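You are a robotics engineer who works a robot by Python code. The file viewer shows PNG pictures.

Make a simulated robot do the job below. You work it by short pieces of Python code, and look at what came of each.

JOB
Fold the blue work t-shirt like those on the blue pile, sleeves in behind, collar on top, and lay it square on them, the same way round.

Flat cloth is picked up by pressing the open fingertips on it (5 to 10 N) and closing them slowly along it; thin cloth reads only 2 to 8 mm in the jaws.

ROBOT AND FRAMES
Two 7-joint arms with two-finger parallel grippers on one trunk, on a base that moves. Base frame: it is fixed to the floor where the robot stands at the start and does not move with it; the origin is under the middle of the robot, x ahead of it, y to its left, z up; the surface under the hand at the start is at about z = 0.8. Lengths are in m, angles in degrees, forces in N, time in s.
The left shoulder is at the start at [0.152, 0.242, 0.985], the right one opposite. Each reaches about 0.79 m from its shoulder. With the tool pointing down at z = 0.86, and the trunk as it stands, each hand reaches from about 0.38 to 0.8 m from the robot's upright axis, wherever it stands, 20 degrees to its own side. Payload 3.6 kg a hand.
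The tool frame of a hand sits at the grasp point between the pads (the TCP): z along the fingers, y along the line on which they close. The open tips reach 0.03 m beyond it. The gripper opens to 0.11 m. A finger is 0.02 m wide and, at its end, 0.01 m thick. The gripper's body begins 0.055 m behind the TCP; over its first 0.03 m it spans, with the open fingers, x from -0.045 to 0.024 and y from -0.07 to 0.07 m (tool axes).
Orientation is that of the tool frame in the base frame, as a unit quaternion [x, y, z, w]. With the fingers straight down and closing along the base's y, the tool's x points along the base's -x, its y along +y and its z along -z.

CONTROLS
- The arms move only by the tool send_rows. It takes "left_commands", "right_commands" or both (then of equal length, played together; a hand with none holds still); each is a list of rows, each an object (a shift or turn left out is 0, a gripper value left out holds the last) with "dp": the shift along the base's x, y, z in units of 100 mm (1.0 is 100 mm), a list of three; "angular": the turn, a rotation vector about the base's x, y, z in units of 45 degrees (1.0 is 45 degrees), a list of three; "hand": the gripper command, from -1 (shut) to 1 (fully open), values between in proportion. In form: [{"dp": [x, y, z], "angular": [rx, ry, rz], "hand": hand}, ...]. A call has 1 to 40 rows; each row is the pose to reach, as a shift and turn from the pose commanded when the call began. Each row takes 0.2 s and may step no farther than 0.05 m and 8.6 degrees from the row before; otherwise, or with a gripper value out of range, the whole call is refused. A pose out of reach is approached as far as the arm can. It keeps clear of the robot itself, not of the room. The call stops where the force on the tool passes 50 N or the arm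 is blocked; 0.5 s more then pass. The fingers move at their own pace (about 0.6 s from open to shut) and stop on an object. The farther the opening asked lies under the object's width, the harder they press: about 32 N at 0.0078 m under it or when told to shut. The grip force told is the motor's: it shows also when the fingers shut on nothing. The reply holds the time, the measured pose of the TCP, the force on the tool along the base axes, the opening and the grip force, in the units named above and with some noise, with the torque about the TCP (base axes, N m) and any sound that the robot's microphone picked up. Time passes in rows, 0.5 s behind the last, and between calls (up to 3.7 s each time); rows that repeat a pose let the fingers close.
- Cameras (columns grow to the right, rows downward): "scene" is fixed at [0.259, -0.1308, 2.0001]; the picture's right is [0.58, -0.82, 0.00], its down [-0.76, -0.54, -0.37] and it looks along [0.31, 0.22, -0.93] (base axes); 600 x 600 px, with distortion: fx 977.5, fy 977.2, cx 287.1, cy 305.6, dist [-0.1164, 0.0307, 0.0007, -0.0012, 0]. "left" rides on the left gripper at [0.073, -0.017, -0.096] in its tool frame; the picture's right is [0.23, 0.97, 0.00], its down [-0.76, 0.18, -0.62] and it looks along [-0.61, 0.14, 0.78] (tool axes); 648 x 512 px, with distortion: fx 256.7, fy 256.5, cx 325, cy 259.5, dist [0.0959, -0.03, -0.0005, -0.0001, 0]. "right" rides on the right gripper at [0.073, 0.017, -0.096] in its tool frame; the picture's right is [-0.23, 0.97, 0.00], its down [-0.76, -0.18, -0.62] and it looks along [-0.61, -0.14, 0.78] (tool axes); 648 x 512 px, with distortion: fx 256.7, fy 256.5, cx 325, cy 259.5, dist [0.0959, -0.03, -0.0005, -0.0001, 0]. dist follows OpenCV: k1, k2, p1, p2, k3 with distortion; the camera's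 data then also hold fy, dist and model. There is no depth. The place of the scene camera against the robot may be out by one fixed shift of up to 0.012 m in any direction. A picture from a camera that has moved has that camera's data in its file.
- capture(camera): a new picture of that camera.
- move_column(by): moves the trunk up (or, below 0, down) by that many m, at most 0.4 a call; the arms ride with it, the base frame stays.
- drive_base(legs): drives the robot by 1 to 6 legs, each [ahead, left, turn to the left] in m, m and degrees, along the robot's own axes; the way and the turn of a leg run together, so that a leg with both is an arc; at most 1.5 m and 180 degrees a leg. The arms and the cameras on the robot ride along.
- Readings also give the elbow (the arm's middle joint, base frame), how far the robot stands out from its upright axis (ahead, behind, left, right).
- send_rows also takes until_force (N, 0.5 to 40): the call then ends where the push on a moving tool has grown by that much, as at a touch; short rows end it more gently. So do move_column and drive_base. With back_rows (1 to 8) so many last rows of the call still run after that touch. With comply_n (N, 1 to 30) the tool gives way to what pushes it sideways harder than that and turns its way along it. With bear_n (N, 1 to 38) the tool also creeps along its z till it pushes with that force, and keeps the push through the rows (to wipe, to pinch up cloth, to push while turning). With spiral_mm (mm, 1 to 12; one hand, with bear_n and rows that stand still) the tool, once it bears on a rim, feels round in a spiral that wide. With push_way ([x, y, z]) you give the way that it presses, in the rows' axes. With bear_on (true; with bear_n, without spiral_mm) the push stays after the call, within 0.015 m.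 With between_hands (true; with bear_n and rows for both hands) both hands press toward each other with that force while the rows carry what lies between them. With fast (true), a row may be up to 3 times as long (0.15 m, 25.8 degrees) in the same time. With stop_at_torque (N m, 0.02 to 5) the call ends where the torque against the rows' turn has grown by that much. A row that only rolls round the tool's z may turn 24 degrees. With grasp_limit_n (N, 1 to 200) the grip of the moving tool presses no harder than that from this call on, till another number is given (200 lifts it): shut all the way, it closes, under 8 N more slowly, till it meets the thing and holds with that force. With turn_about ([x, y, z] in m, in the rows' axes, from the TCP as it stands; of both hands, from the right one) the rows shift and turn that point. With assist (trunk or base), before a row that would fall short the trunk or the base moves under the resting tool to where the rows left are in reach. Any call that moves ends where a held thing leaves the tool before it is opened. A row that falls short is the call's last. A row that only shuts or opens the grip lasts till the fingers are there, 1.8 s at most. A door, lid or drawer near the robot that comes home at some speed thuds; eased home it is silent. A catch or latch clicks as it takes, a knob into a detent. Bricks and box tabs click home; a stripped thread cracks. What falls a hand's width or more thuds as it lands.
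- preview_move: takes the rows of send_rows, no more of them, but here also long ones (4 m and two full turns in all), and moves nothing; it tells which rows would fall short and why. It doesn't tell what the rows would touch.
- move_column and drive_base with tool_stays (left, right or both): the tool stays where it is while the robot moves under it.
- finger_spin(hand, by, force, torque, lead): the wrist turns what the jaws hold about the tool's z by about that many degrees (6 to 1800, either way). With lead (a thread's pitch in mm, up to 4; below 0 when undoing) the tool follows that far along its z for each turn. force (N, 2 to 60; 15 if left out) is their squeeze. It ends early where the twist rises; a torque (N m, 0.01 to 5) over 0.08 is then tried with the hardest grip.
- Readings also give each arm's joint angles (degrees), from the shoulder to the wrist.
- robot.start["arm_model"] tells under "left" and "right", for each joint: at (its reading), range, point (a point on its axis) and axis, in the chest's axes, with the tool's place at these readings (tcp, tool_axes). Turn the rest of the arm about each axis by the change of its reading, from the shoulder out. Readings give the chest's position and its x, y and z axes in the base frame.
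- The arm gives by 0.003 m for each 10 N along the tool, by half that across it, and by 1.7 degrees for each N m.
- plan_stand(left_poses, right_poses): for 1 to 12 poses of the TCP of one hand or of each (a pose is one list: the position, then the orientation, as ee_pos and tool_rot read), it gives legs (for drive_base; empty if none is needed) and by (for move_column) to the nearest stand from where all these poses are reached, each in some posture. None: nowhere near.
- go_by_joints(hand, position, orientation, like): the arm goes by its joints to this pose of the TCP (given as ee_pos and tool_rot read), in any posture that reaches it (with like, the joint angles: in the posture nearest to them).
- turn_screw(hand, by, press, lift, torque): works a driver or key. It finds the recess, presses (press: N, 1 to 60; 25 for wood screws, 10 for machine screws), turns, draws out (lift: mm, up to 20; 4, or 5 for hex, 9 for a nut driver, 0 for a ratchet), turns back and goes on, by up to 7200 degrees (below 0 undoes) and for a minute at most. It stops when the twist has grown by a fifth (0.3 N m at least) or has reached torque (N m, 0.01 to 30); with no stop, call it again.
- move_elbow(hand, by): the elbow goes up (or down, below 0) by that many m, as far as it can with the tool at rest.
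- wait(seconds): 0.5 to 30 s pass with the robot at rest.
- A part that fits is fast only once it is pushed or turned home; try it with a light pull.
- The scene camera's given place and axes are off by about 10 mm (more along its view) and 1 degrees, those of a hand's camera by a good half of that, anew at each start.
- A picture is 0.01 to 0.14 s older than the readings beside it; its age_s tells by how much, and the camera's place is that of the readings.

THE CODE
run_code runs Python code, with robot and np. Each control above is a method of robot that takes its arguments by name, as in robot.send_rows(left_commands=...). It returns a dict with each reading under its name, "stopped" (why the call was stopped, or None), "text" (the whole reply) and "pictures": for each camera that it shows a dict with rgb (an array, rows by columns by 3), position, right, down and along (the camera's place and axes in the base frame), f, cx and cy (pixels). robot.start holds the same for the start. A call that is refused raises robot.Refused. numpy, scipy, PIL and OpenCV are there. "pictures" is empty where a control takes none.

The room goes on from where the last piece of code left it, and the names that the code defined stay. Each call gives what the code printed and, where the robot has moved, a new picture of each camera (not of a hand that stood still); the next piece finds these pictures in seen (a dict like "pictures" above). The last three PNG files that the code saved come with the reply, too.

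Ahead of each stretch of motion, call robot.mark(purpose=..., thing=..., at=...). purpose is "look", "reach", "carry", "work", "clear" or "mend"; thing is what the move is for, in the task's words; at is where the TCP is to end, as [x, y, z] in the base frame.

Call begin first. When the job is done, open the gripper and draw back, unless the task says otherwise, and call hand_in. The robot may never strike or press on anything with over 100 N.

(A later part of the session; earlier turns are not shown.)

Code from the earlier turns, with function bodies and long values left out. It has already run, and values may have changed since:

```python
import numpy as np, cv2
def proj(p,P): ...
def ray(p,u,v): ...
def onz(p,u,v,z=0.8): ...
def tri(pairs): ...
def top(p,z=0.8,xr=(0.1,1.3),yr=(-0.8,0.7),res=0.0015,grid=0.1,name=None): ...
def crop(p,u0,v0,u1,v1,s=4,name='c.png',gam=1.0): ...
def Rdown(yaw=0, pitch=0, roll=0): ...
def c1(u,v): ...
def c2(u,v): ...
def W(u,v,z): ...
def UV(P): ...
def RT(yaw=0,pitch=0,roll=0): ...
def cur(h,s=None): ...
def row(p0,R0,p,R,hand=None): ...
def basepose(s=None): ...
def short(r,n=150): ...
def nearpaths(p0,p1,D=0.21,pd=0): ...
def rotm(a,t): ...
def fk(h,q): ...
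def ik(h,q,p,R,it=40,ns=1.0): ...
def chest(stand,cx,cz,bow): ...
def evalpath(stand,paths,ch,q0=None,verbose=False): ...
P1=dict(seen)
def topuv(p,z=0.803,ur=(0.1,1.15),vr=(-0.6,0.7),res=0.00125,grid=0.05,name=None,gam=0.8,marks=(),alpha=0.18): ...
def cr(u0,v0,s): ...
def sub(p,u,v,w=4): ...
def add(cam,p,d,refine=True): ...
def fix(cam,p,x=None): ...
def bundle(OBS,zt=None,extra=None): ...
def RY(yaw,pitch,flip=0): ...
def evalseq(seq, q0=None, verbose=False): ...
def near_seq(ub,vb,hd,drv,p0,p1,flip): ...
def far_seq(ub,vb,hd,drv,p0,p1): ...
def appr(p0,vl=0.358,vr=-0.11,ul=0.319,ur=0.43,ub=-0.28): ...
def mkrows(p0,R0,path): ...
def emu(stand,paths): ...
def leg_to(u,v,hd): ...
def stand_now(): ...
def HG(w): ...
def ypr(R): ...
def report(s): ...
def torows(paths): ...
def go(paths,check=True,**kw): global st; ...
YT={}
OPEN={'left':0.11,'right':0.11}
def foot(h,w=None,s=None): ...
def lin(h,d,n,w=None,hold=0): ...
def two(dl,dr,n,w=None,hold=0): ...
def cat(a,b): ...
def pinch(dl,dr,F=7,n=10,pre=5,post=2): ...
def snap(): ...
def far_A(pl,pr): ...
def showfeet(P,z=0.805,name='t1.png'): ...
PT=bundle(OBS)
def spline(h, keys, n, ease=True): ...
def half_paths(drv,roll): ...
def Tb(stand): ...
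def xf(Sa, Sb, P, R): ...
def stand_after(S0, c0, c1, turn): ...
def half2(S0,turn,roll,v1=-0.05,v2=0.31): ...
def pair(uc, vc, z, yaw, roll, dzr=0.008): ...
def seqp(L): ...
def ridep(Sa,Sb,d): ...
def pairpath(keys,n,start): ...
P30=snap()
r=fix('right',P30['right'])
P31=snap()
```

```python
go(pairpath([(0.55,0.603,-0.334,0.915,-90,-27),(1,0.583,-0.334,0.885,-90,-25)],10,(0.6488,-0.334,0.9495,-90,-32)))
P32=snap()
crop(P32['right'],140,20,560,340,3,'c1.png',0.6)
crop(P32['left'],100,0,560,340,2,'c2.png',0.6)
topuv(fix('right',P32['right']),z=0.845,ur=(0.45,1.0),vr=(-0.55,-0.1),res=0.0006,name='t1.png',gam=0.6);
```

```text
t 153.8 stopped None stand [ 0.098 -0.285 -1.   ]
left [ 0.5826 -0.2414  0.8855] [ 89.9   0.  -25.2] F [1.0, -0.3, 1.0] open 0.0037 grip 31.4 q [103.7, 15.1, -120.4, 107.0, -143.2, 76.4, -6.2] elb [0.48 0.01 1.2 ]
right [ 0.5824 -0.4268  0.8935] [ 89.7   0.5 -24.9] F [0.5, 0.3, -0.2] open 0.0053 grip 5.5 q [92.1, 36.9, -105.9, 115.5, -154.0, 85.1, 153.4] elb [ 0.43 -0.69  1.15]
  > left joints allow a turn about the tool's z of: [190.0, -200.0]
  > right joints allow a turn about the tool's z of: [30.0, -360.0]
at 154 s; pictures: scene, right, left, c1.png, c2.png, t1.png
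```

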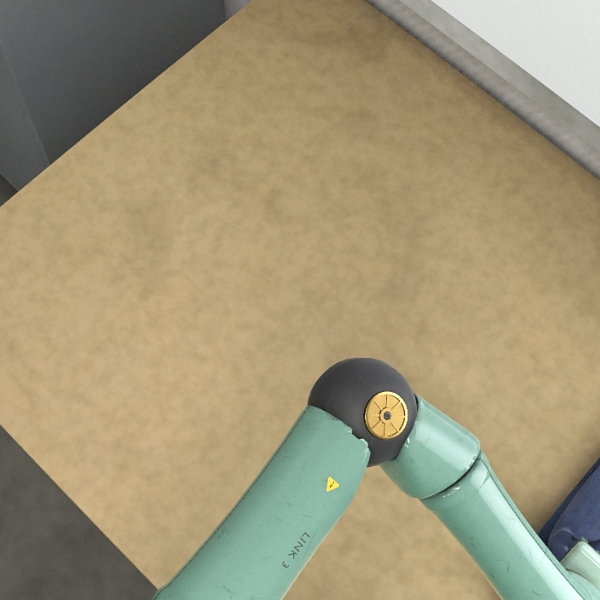

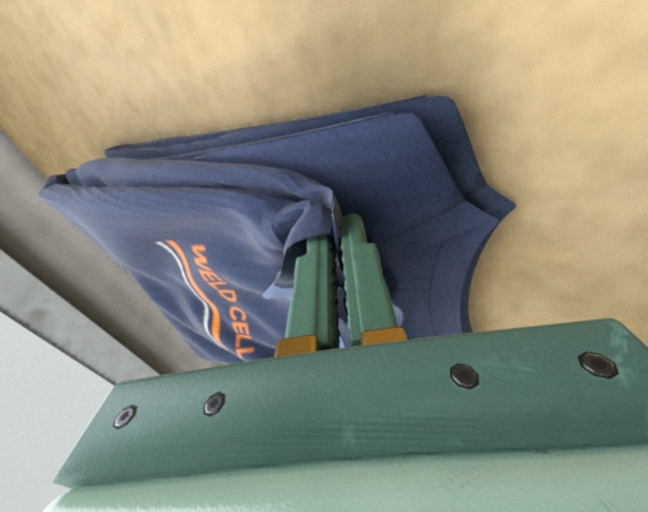

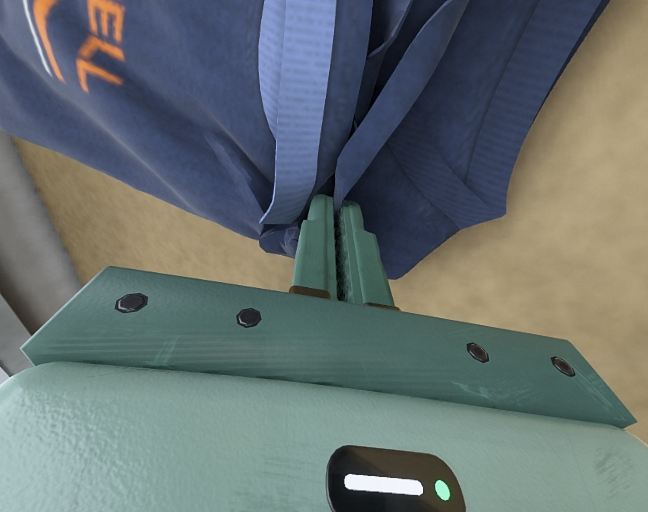

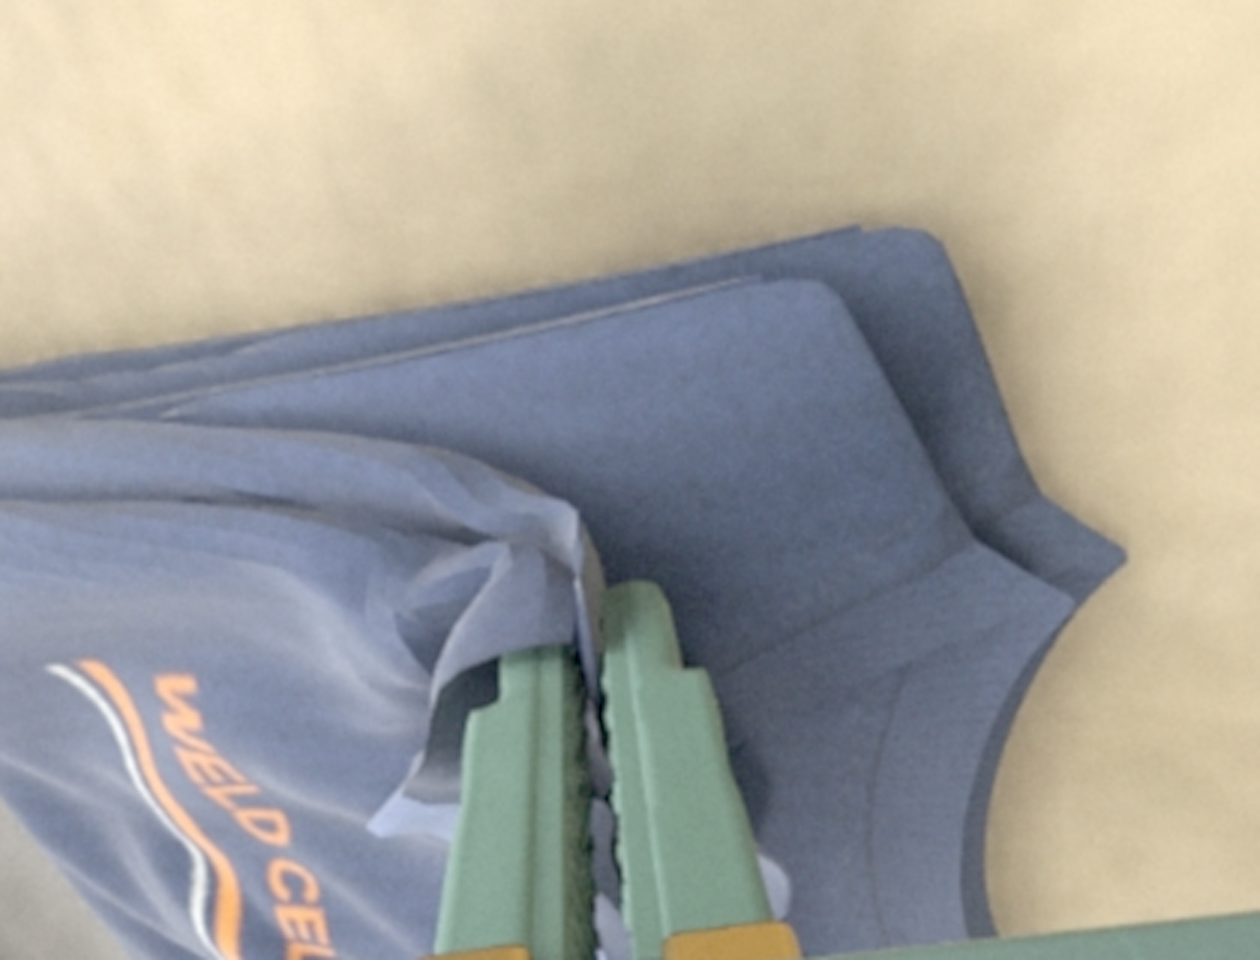

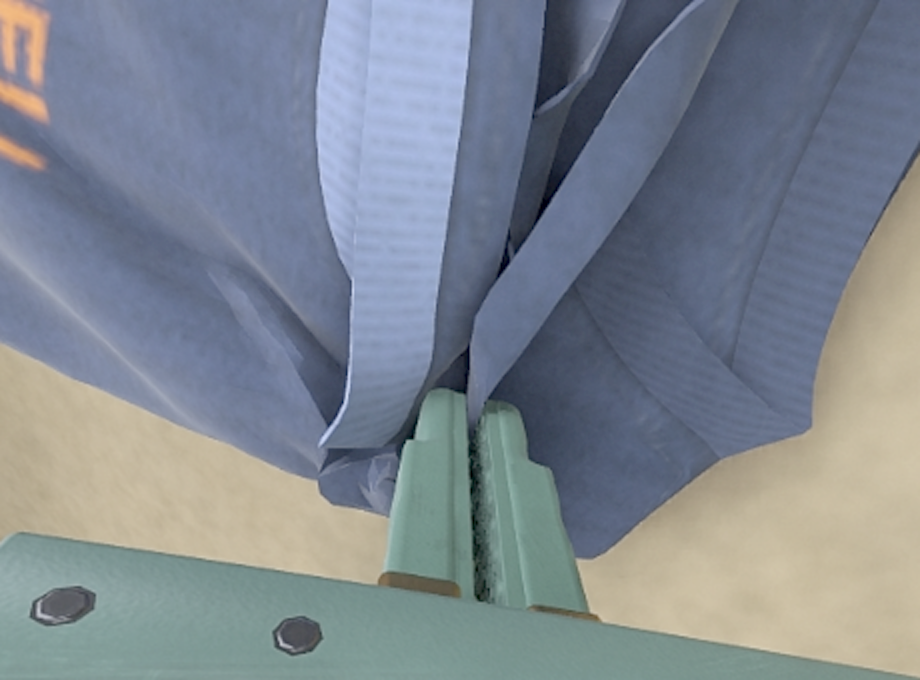

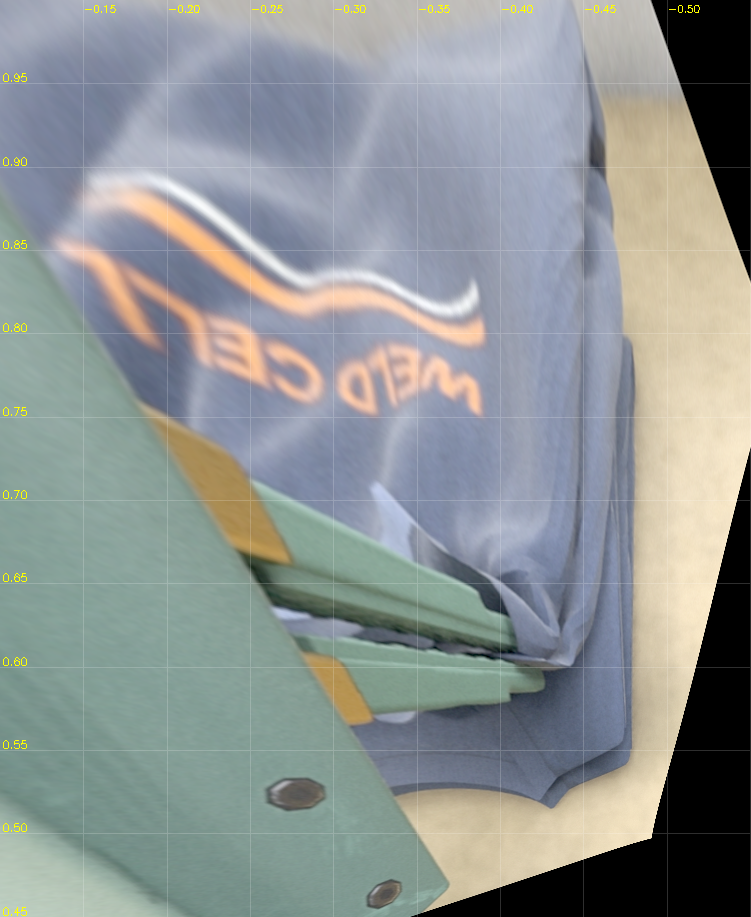

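```python
r=fix('right',P32['right']);l=fix('left',P32['left']);s=fix('scene',P32['scene'])
crop(P32['right'],130,220,290,380,6,'c1.png',0.7)
crop(P32['left'],0,0,160,160,6,'c2.png',0.7)
crop(P32['right'],10,120,170,260,6,'c3.png',0.6)
print(UV(r['position']),UV(l['position']))
for uv in [(40,193),(50,177),(68,172),(105,152)]: print(uv,[UV(onz(r,*uv,z)) for z in (0.82,0.84,0.86,0.875)])
for uv in [(1,131),(100,172),(200,215)]: print('L',uv,[UV(onz(l,*uv,z)) for z in (0.84,0.86,0.875)])
```

```text
[ 0.5312 -0.5017  0.9679] [ 0.5539 -0.3132  0.982 ]
(40, 193) [array([ 1.0871, -0.4319,  0.82  ]), array([ 1.0119, -0.4414,  0.84  ]), array([ 0.9367, -0.4508,  0.86  ]), array([ 0.8803, -0.4579,  0.875 ])]
(50, 177) [array([ 1.01  , -0.4531,  0.82  ]), array([ 0.9452, -0.4597,  0.84  ]), array([ 0.8805, -0.4663,  0.86  ]), array([ 0.8319, -0.4712,  0.875 ])]
(68, 172) [array([ 0.9536, -0.4571,  0.82  ]), array([ 0.8965, -0.4632,  0.84  ]), array([ 0.8393, -0.4692,  0.86  ]), array([ 0.7965, -0.4737,  0.875 ])]
(105, 152) [array([ 0.8492, -0.4723,  0.82  ]), array([ 0.8062, -0.4763,  0.84  ]), array([ 0.7632, -0.4803,  0.86  ]), array([ 0.7309, -0.4832,  0.875 ])]
L (1, 131) [array([ 0.9653, -0.1657,  0.84  ]), array([ 0.9073, -0.1865,  0.86  ]), array([ 0.8638, -0.2021,  0.875 ])]
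L (100, 172) [array([ 0.822 , -0.1765,  0.84  ]), array([ 0.7842, -0.1957,  0.86  ]), array([ 0.7559, -0.2102,  0.875 ])]
L (200, 215) [array([ 0.7089, -0.1833,  0.84  ]), array([ 0.6871, -0.2016,  0.86  ]), array([ 0.6707, -0.2153,  0.875 ])]
at 154 s; pictures: c1.png, c2.png, c3.png
```

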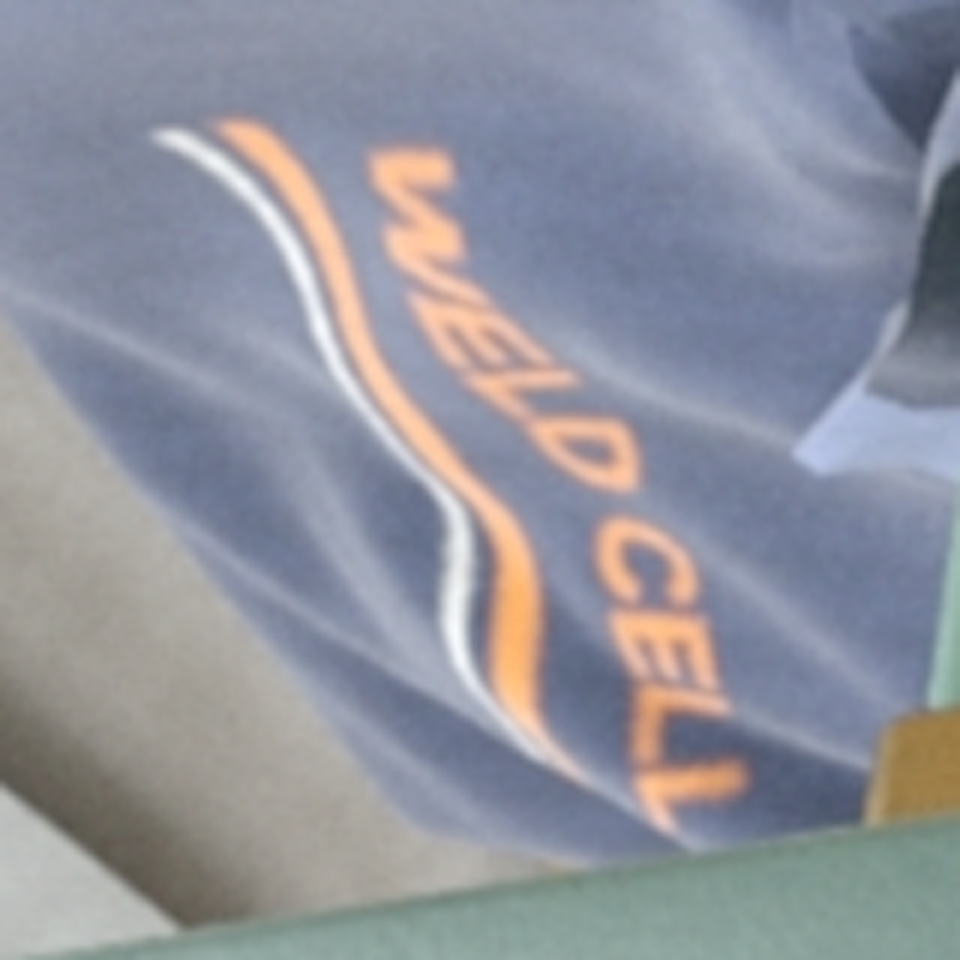

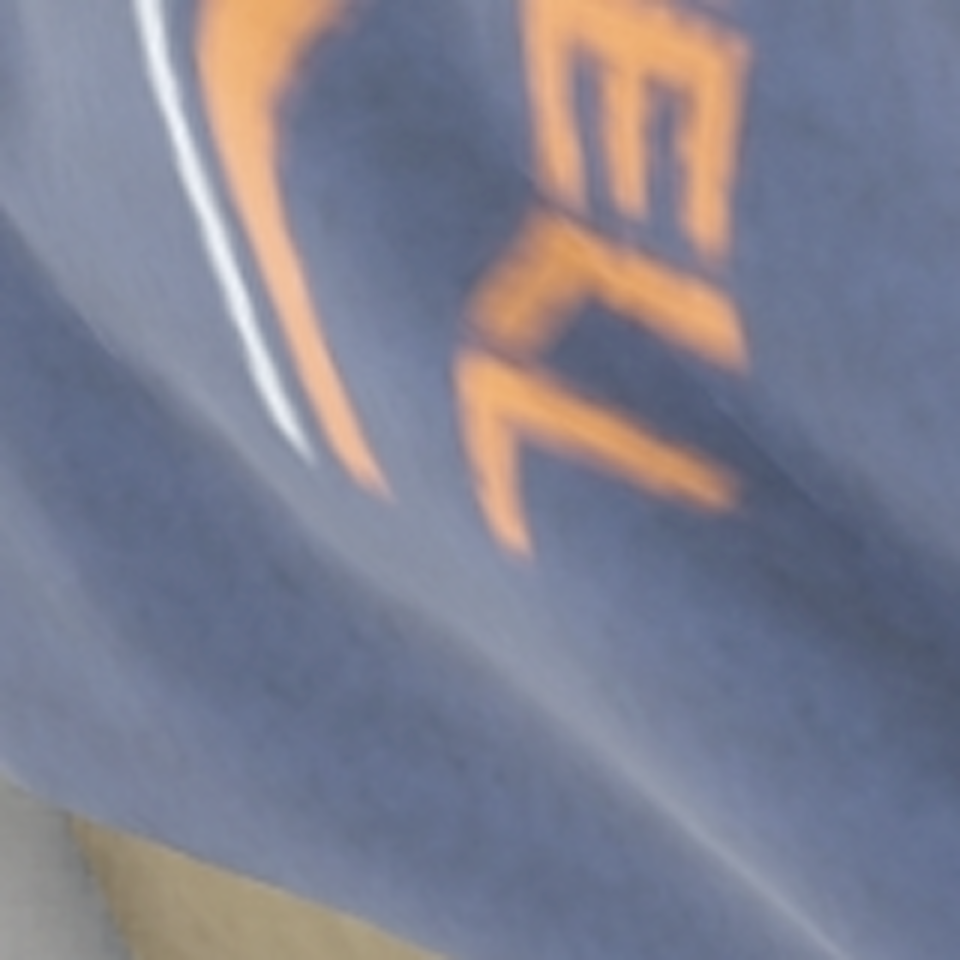

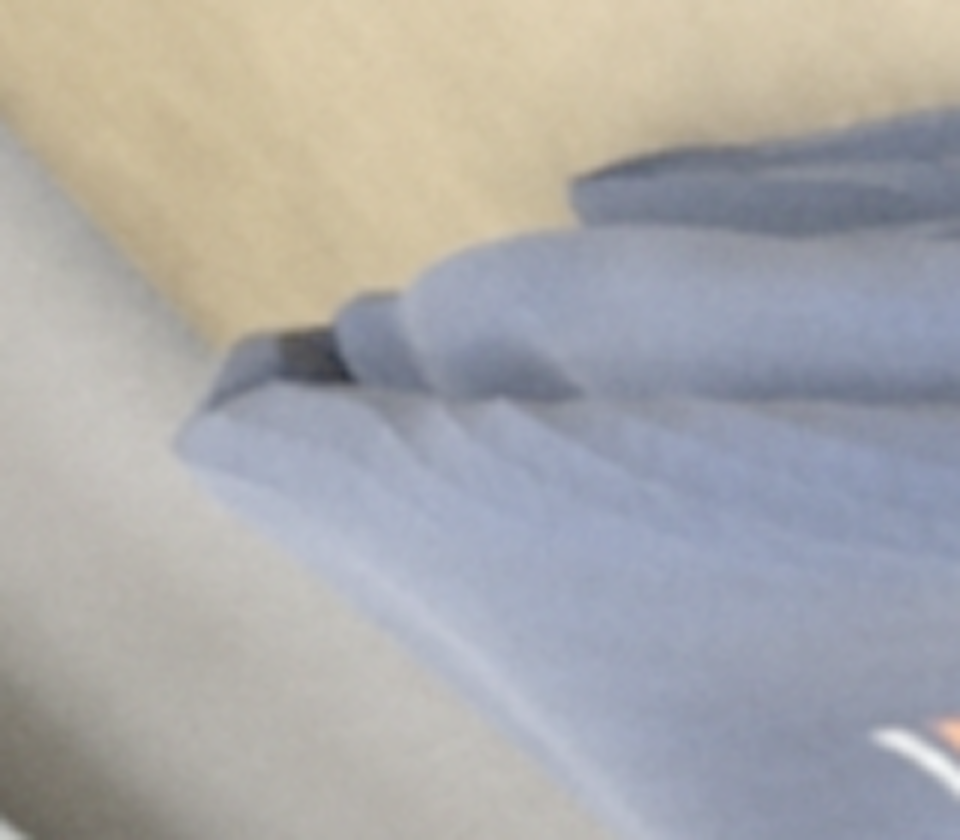

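```python
a=cr(130,220,6);b=cr(0,0,6)
for n,p,q in [('L2 foot',(680,835),(520,555)),('L2 top',(750,785),(735,495)),('E top',(705,620),(745,45)),('orange end',(588,783),(385,495))]:
    X,e=tri([(r,*a(*p)),(l,*b(*q))]);print(n,UV(X),e)
for z in (0.86,0.87,0.88): print(z,'white R end',UV(onz(r,*a(155,133),z)))
print('pile white L end',UV(PT['p_w']))
l1=fix('left',P1['left']);c=cr(0,60,5);print('pile L2 foot',UV(onz(l1,*c(437,698),0.836)),'white R',UV(onz(l1,*c(63,655),0.836)))
```

```text
L2 foot [ 0.7321 -0.2652  0.8858] [array([ 3.4, -1.8]), array([-10.2,  -2.6])]
L2 top [ 0.7172 -0.274   0.8768] [array([ 3.9, -1.8]), array([-10.8,  -3.5])]
E top [ 0.7225 -0.3034  0.8639] [array([ 4. , -1.6]), array([-11.1,  -4.9])]
orange end [ 0.7606 -0.2626  0.8807] [array([ 4.3, -2.3]), array([-12.5,  -3.3])]
0.86 white R end [ 0.7934 -0.3995  0.86  ]
0.87 white R end [ 0.7691 -0.409   0.87  ]
0.88 white R end [ 0.7448 -0.4184  0.88  ]
pile white L end [ 0.7443 -0.2547  0.8354]
pile L2 foot [ 0.7062 -0.2547  0.836 ] white R [ 0.7459 -0.4076  0.836 ]
at 154 s; pictures: none, as the robot has not moved
```

```python
YT.update(left=90,right=-270)
paths={'left':spline('left',[(1,0.571,-0.236,0.876,90,0,0,-23)],6),
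       'right':spline('right',[(1,0.569,-0.438,0.884,-270,0,0,-23)],6)}
go(paths);P33=snap()
```

```text
t 159.5 stopped None stand [ 0.098 -0.285 -1.   ]
left [ 0.5717 -0.2362  0.8781] [ 89.9  -0.1 -23.2] F [2.5, -1.6, 4.2] open 0.0037 grip 32.0 q [103.0, 16.2, -120.6, 108.3, -142.6, 76.2, -6.1] elb [0.48 0.02 1.2 ]
right [ 0.5699 -0.4375  0.8844] [ 90.   -0.2 -23. ] F [0.9, 0.8, 0.4] open 0.0057 grip 6.2 q [91.3, 38.7, -106.6, 117.0, -153.5, 85.3, 152.5] elb [ 0.42 -0.7   1.15]
  > left joints allow a turn about the tool's z of: [190.0, -200.0]
  > right joints allow a turn about the tool's z of: [30.0, -360.0]
at 160 s; pictures: scene, right, left
```

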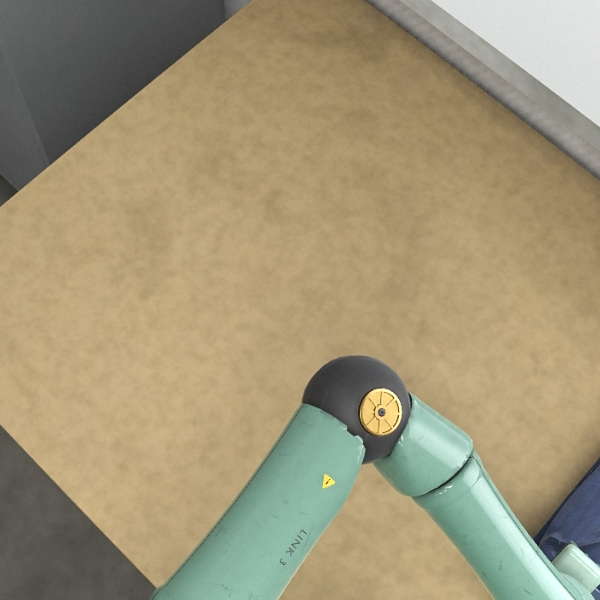

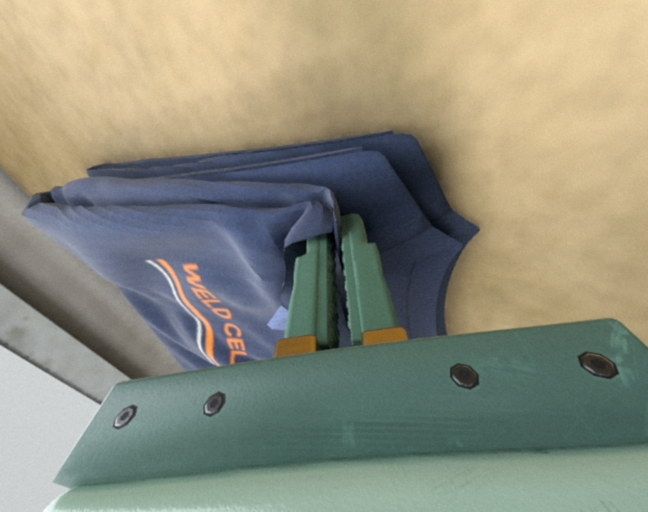

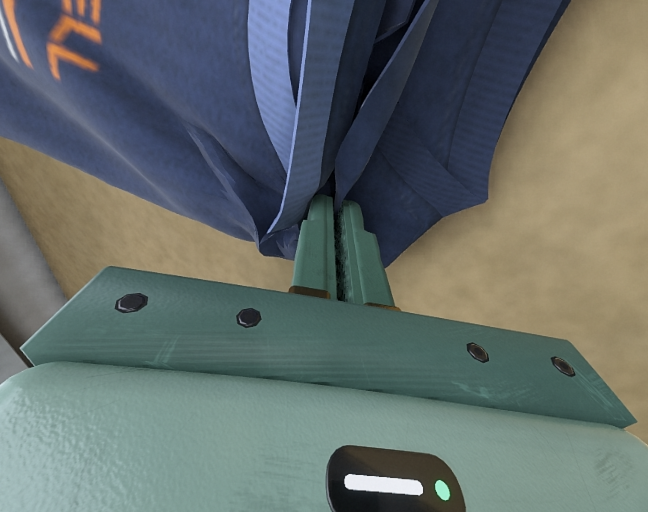

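```python
robot.mark(purpose='clear',thing='collar end of the folded t-shirt',at=list(W(0.52,-0.236,0.886)))
YT.update(left=90,right=-270)
OPEN.update(left=0.004,right=0.006)
paths={'left':spline('left',[(0.45,0.561,-0.236,0.886,90,0,0.034,-16),(1,0.522,-0.236,0.886,90,0,0.036,-6)],12,False),
       'right':spline('right',[(0.45,0.559,-0.438,0.892,-270,0,0.034,-16),(1,0.52,-0.438,0.892,-270,0,0.036,-6)],12,False)}
go(paths);P34=snap()
```

```text
t 162.9 stopped None stand [ 0.098 -0.285 -1.   ]
left [ 0.5214 -0.2354  0.8846] [90.4  0.1 -5.5] F [0.5, 0.0, 0.2] open 0.0368 grip 0.0 q [102.4, 18.4, -115.6, 108.7, -122.4, 78.1, -17.9] elb [0.48 0.03 1.19]
right [ 0.5194 -0.4385  0.8912] [90.2  0.1 -5.8] F [0.3, 0.2, 0.0] open 0.0338 grip 0.3 q [93.3, 39.6, -104.6, 117.8, -134.3, 89.3, 144.1] elb [ 0.42 -0.71  1.16]
  > left joints allow a turn about the tool's z of: [160.0, -220.0]
  > right joints allow a turn about the tool's z of: [50.0, -340.0]
at 163 s; pictures: scene, right, left
```

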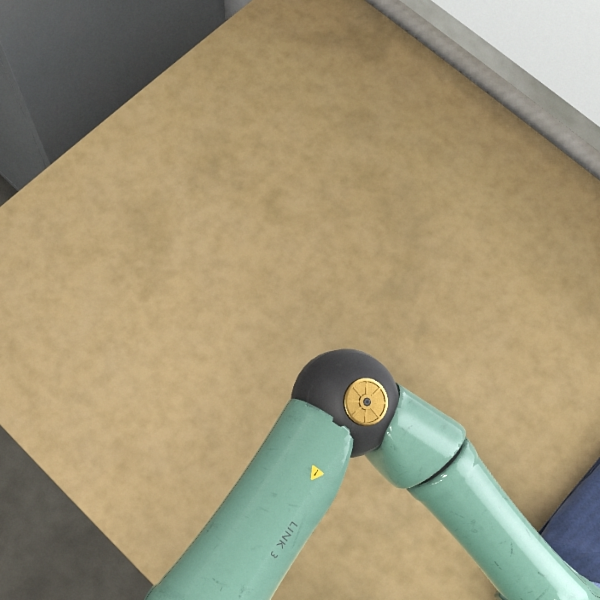

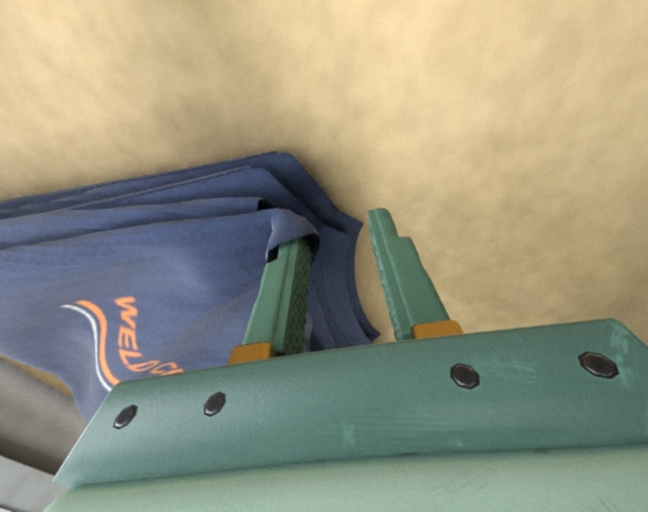

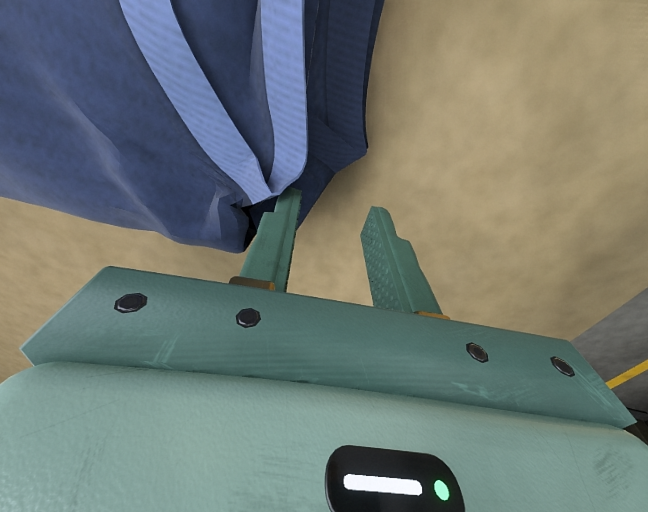

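```python
robot.mark(purpose='clear',thing='folded t-shirt',at=list(W(0.5,-0.23,0.95)))
YT.update(left=90,right=-270)
paths={'left':spline('left',[(0.5,0.503,-0.236,0.892,90,0,0.036,-3),(1,0.495,-0.236,0.945,90,0,0.036,0)],8,False),
       'right':spline('right',[(0.5,0.516,-0.44,0.915,-270,0,0.036,-3),(1,0.514,-0.442,0.952,-270,0,0.036,0)],8,False)}
go(paths);P35=snap()
```

```text
t 165.4 stopped None stand [ 0.098 -0.285 -1.   ]
left [ 0.4942 -0.2362  0.945 ] [89.8  0.  -0.3] F [0.1, -0.2, 0.0] open 0.0368 grip 0.1 q [108.5, 20.7, -110.3, 113.9, -112.5, 84.2, -22.3] elb [0.47 0.04 1.23]
right [ 0.5138 -0.4419  0.9524] [90.1 -0.2 -0.1] F [-0.1, 0.3, -0.3] open 0.0338 grip 0.2 q [100.3, 40.6, -100.5, 118.0, -123.1, 97.6, 136.8] elb [ 0.42 -0.71  1.19]
  > left joints allow a turn about the tool's z of: [150.0, -230.0]
  > right joints allow a turn about the tool's z of: [60.0, -320.0]
at 166 s; pictures: scene, right, left
```

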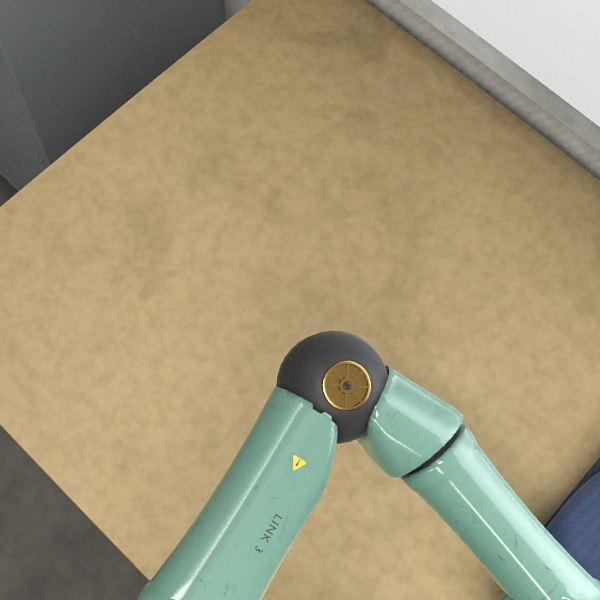

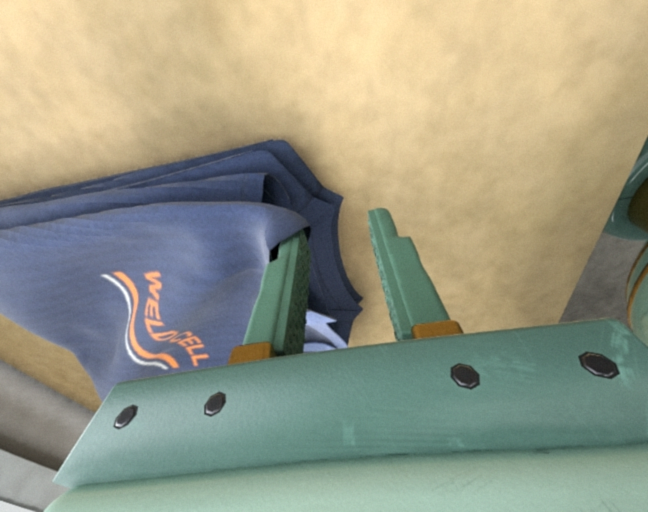

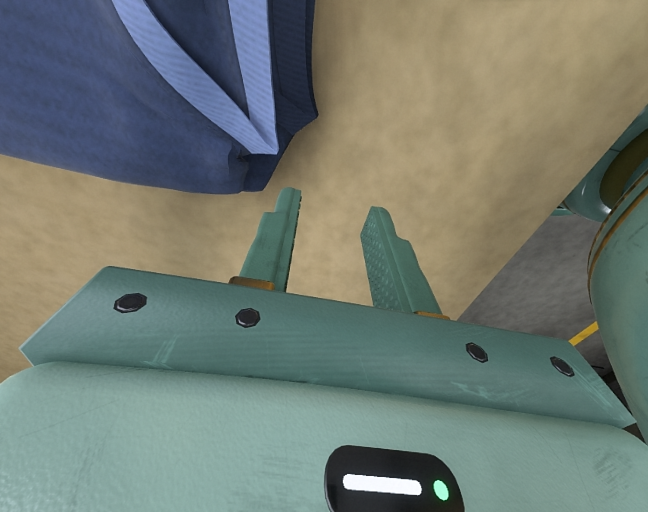

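```python
crop(P35['right'],220,160,380,360,6,'c1.png',0.6)
crop(P34['right'],220,160,380,360,6,'c2.png',0.6)
```

```text
at 166 s; pictures: c1.png, c2.png
```

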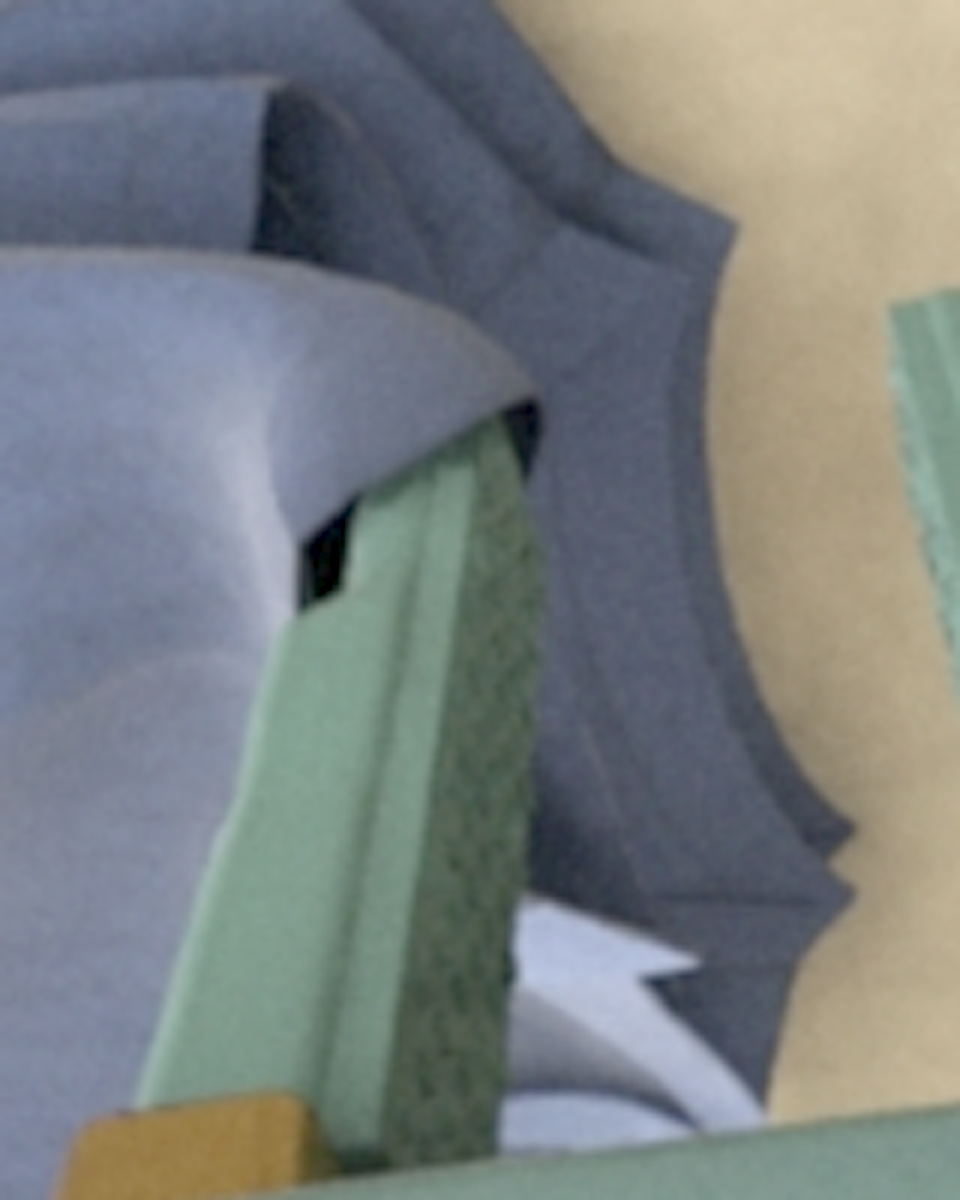

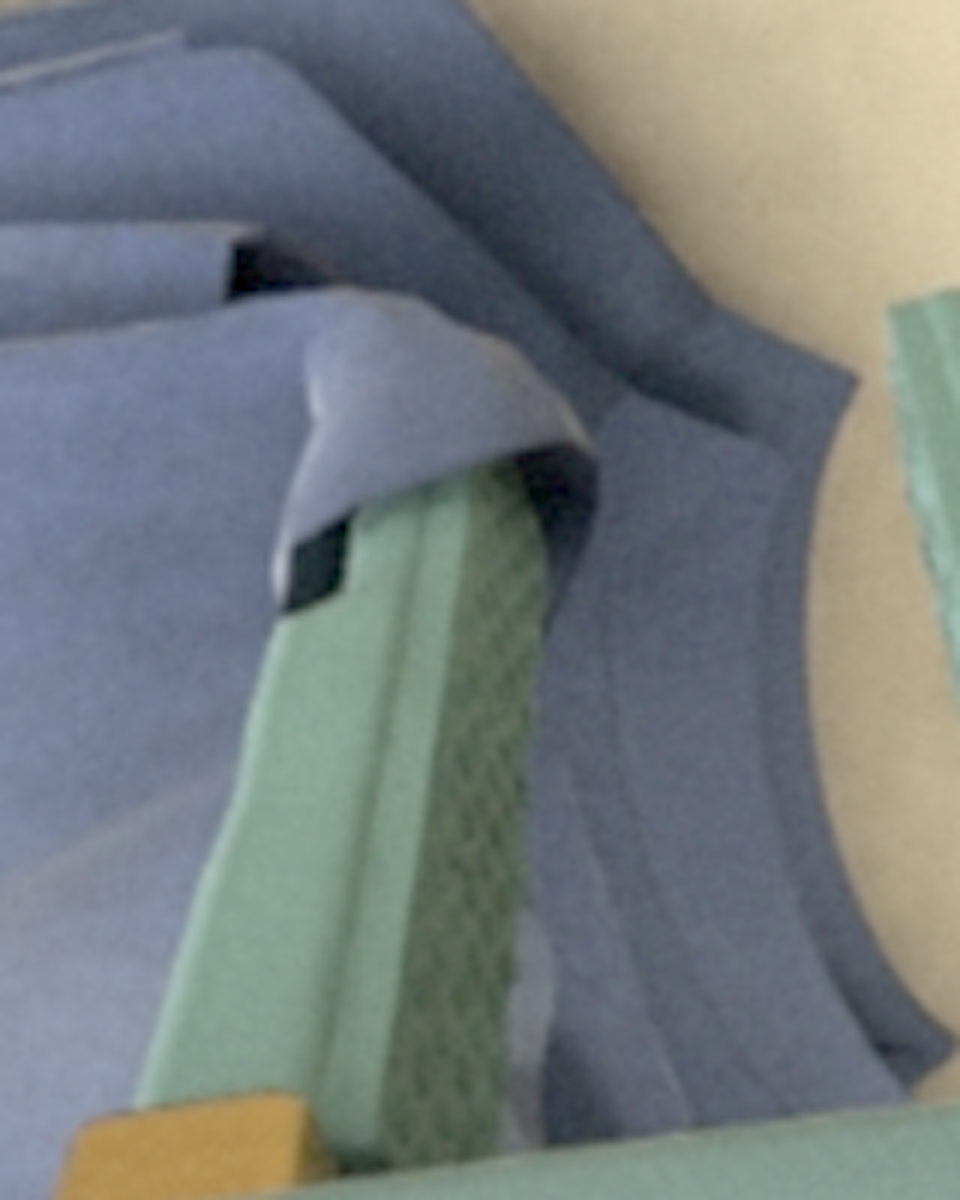

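```python
for S1 in [(-0.05,-0.285,-1),(-0.1,-0.285,-1),(-0.15,-0.285,-1),(-0.1,-0.285,-12),(-0.15,-0.35,-1)]:
    for p in (50,60):
        L={'right':[(W(0.514,-0.442,0.952),RT(90,0,0)),(W(0.511,-0.44,0.876),RT(90,0,-p)),(W(0.465,-0.44,0.905),RT(90,0,-p+5))]}
        print(S1,p,short(emu(S1,L),130)[1])
```

```text
(-0.05, -0.285, -1) 50 ('r', 'row 2, 3 (row 2: joint 5, 7 at its end (1 is at the shoulder); short by 0.014 m and 9.0 degrees; another posture of the arm reache')
(-0.05, -0.285, -1) 60 ('r', 'row 2, 3 (row 2: joint 5, 7 at its end (1 is at the shoulder); short by 0.024 m and 19.0 degrees; another posture of the arm reach')
(-0.1, -0.285, -1) 50 ('r', 'row 2, 3 (row 2: joint 5, 7 at its end (1 is at the shoulder); short by 0.008 m and 5.0 degrees; another posture of the arm reache')
(-0.1, -0.285, -1) 60 ('r', 'row 2, 3 (row 2: joint 5, 7 at its end (1 is at the shoulder); short by 0.019 m and 15.0 degrees; another posture of the arm reach')
(-0.15, -0.285, -1) 50 ('r', 'None')
(-0.15, -0.285, -1) 60 ('r', 'row 2, 3 (row 2: joint 5, 7 at its end (1 is at the shoulder); short by 0.014 m and 11.0 degrees; another posture of the arm reach')
(-0.1, -0.285, -12) 50 ('r', 'row 3 (row 3: the arm would meet the other arm; short by 0.003 m and 0.0 degrees; another posture of the arm reaches the last pose')
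(-0.1, -0.285, -12) 60 ('r', 'row 2, 3 (row 2: joint 5, 7 at its end (1 is at the shoulder); short by 0.014 m and 11.0 degrees; another posture of the arm reach')
(-0.15, -0.35, -1) 50 ('r', 'row 1 (row 1: the arm is stretched; short by 0.013 m and 0.0 degrees; another posture of the arm reaches the last pose; with assis')
(-0.15, -0.35, -1) 60 ('r', 'row 1, 2, 3 (row 1: the arm is stretched; short by 0.013 m and 0.0 degrees; another posture of the arm reaches the last pose; with')
at 166 s; pictures: scene
```

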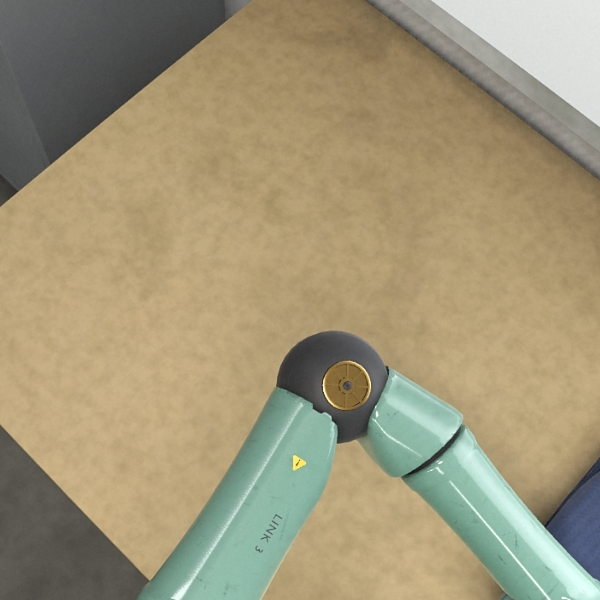

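```python
robot.mark(purpose='mend',thing='shoulder corner caught on the fingertip',at=list(W(0.515,-0.442,0.925)))
def tcp_for(tipu,tipz,p,g):
    p=np.radians(p);return tipu-0.03*np.sin(p)-(g/2+0.005)*np.cos(p), tipz+0.03*np.cos(p)-(g/2+0.005)*np.sin(p)
for p in (38,35,32,29,26):
    u1,z1=tcp_for(0.549,0.912,p,0.026)
    paths={'right':spline('right',[(1,u1,-0.442,z1,-270,0,0.026,-p)],9)}
    r=robot.preview_move(**torows(paths));print(p,round(u1,3),round(z1,3),r['text'][:120])
    if 'every row' in r['text']: break
go(paths);P36=snap()
crop(P36['right'],200,140,400,360,5,'c1.png',0.6)
```

```text
38 0.516 0.925 right hand would fall short: row 9 (row 9: joint 5, 7 at its end (1 is at the shoulder); short by 0.006 m and 6.0 degree
35 0.517 0.926 every row is in reach
t 167.8 stopped None stand [ 0.098 -0.285 -1.   ]
left [ 0.4943 -0.2365  0.9447] [89.8  0.  -0.3] F [0.1, -0.3, -0.1] open 0.0368 grip 0.0 q [108.4, 20.6, -110.4, 113.8, -112.6, 84.2, -22.3] elb [0.47 0.04 1.23]
right [ 0.5172 -0.4429  0.9289] [ 90.1   0.2 -32.2] F [-0.3, 0.3, -0.5] open 0.0276 grip 0.1 q [106.8, 39.1, -121.5, 135.9, -164.2, 88.5, 172.4] elb [ 0.42 -0.71  1.21]
  > right joints allow a turn about the tool's z of: [0.0, -360.0]
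at 168 s; pictures: scene, right, c1.png
```

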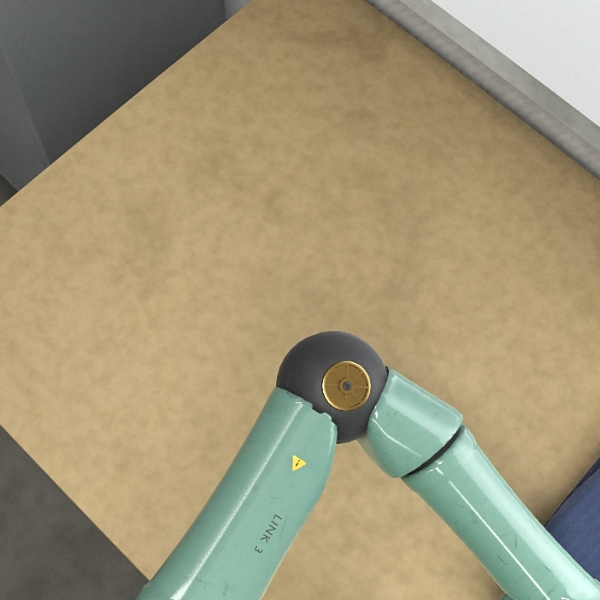

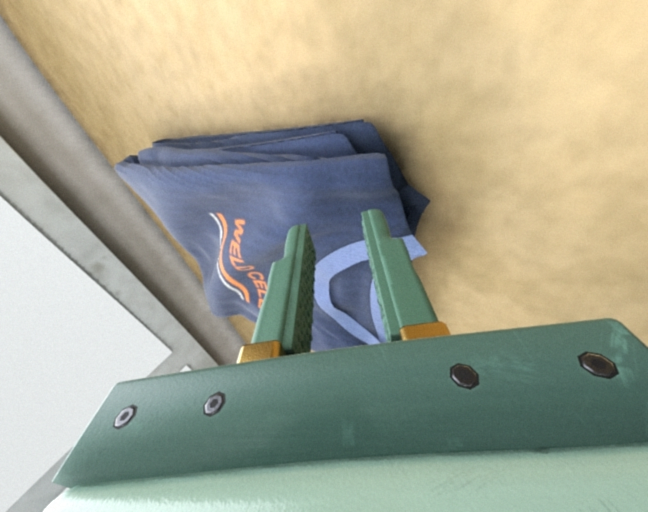

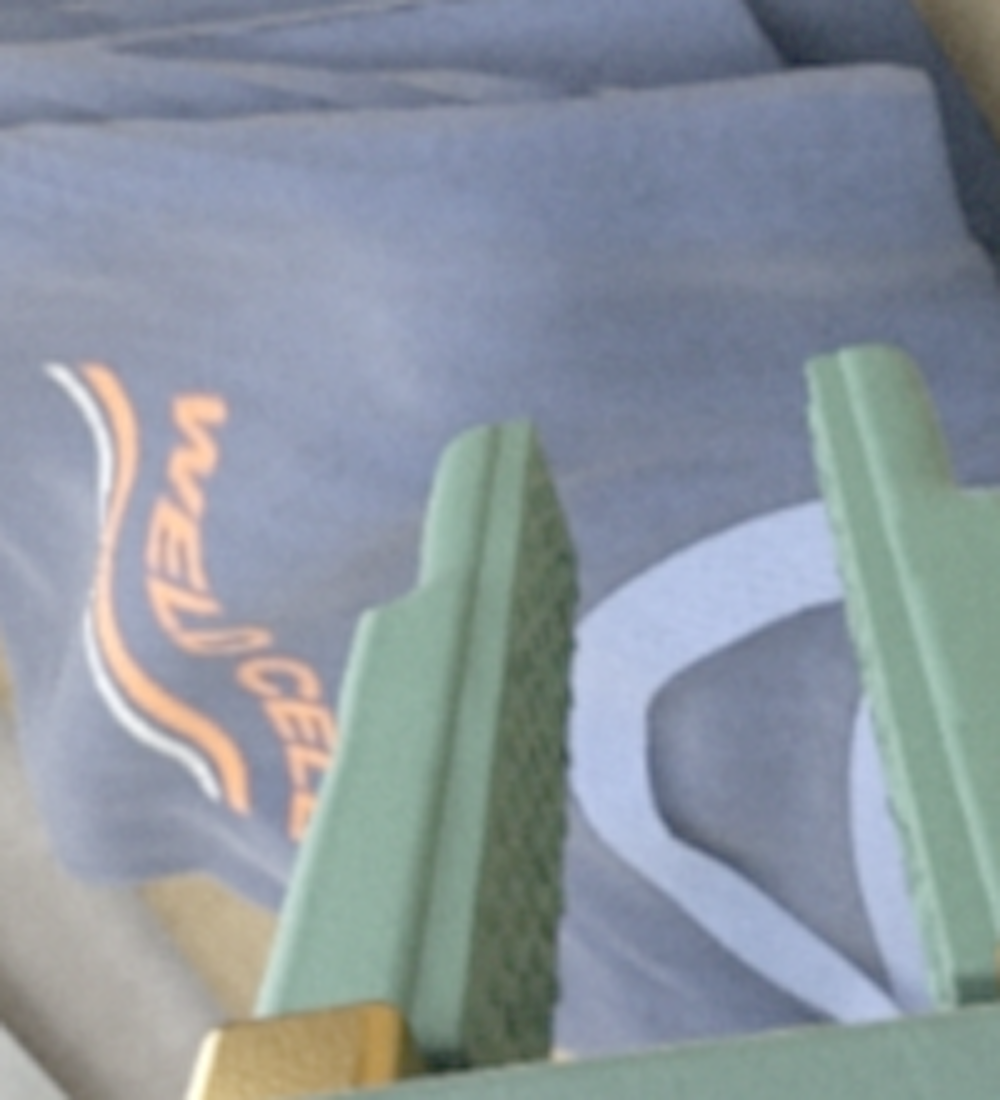

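```python
robot.mark(purpose='clear',thing='folded t-shirt on the pile',at=list(W(0.65,-0.39,1.17)))
paths={'left':spline('left',[(1,0.62,-0.17,1.17,90,0,0.11,0)],12),
       'right':spline('right',[(0.3,0.53,-0.44,1.0,-270,0,0.06,-18),(1,0.65,-0.39,1.17,-270,0,0.11,0)],12)}
go(paths);P37=snap()
topuv(fix('right',P37['right']),z=0.85,ur=(0.45,1.0),vr=(-0.55,-0.1),res=0.0006,name='t1.png',gam=0.6);
topuv(fix('left',P37['left']),z=0.85,ur=(0.45,1.0),vr=(-0.55,-0.1),res=0.0006,name='t2.png',gam=0.6);
```

```text
t 170.7 stopped None stand [ 0.098 -0.285 -1.   ]
left [ 0.6205 -0.1697  1.1707] [89.9 -0.1  0.2] F [0.3, -0.2, -0.1] open 0.1097 grip 0.1 q [131.6, 22.6, -108.9, 80.4, -94.9, 110.6, -72.3] elb [0.43 0.05 1.34]
right [ 0.6502 -0.3893  1.1702] [90.2 -0.2 -0. ] F [-0.6, 0.2, 0.0] open 0.1076 grip 0.2 q [127.0, 15.1, -106.0, 67.1, -100.1, 115.3, 99.6] elb [ 0.44 -0.58  1.33]
  > left joints allow a turn about the tool's z of: [100.0, -270.0]
  > right joints allow a turn about the tool's z of: [70.0, -270.0]
at 171 s; pictures: scene, right, left, t1.png, t2.png
```

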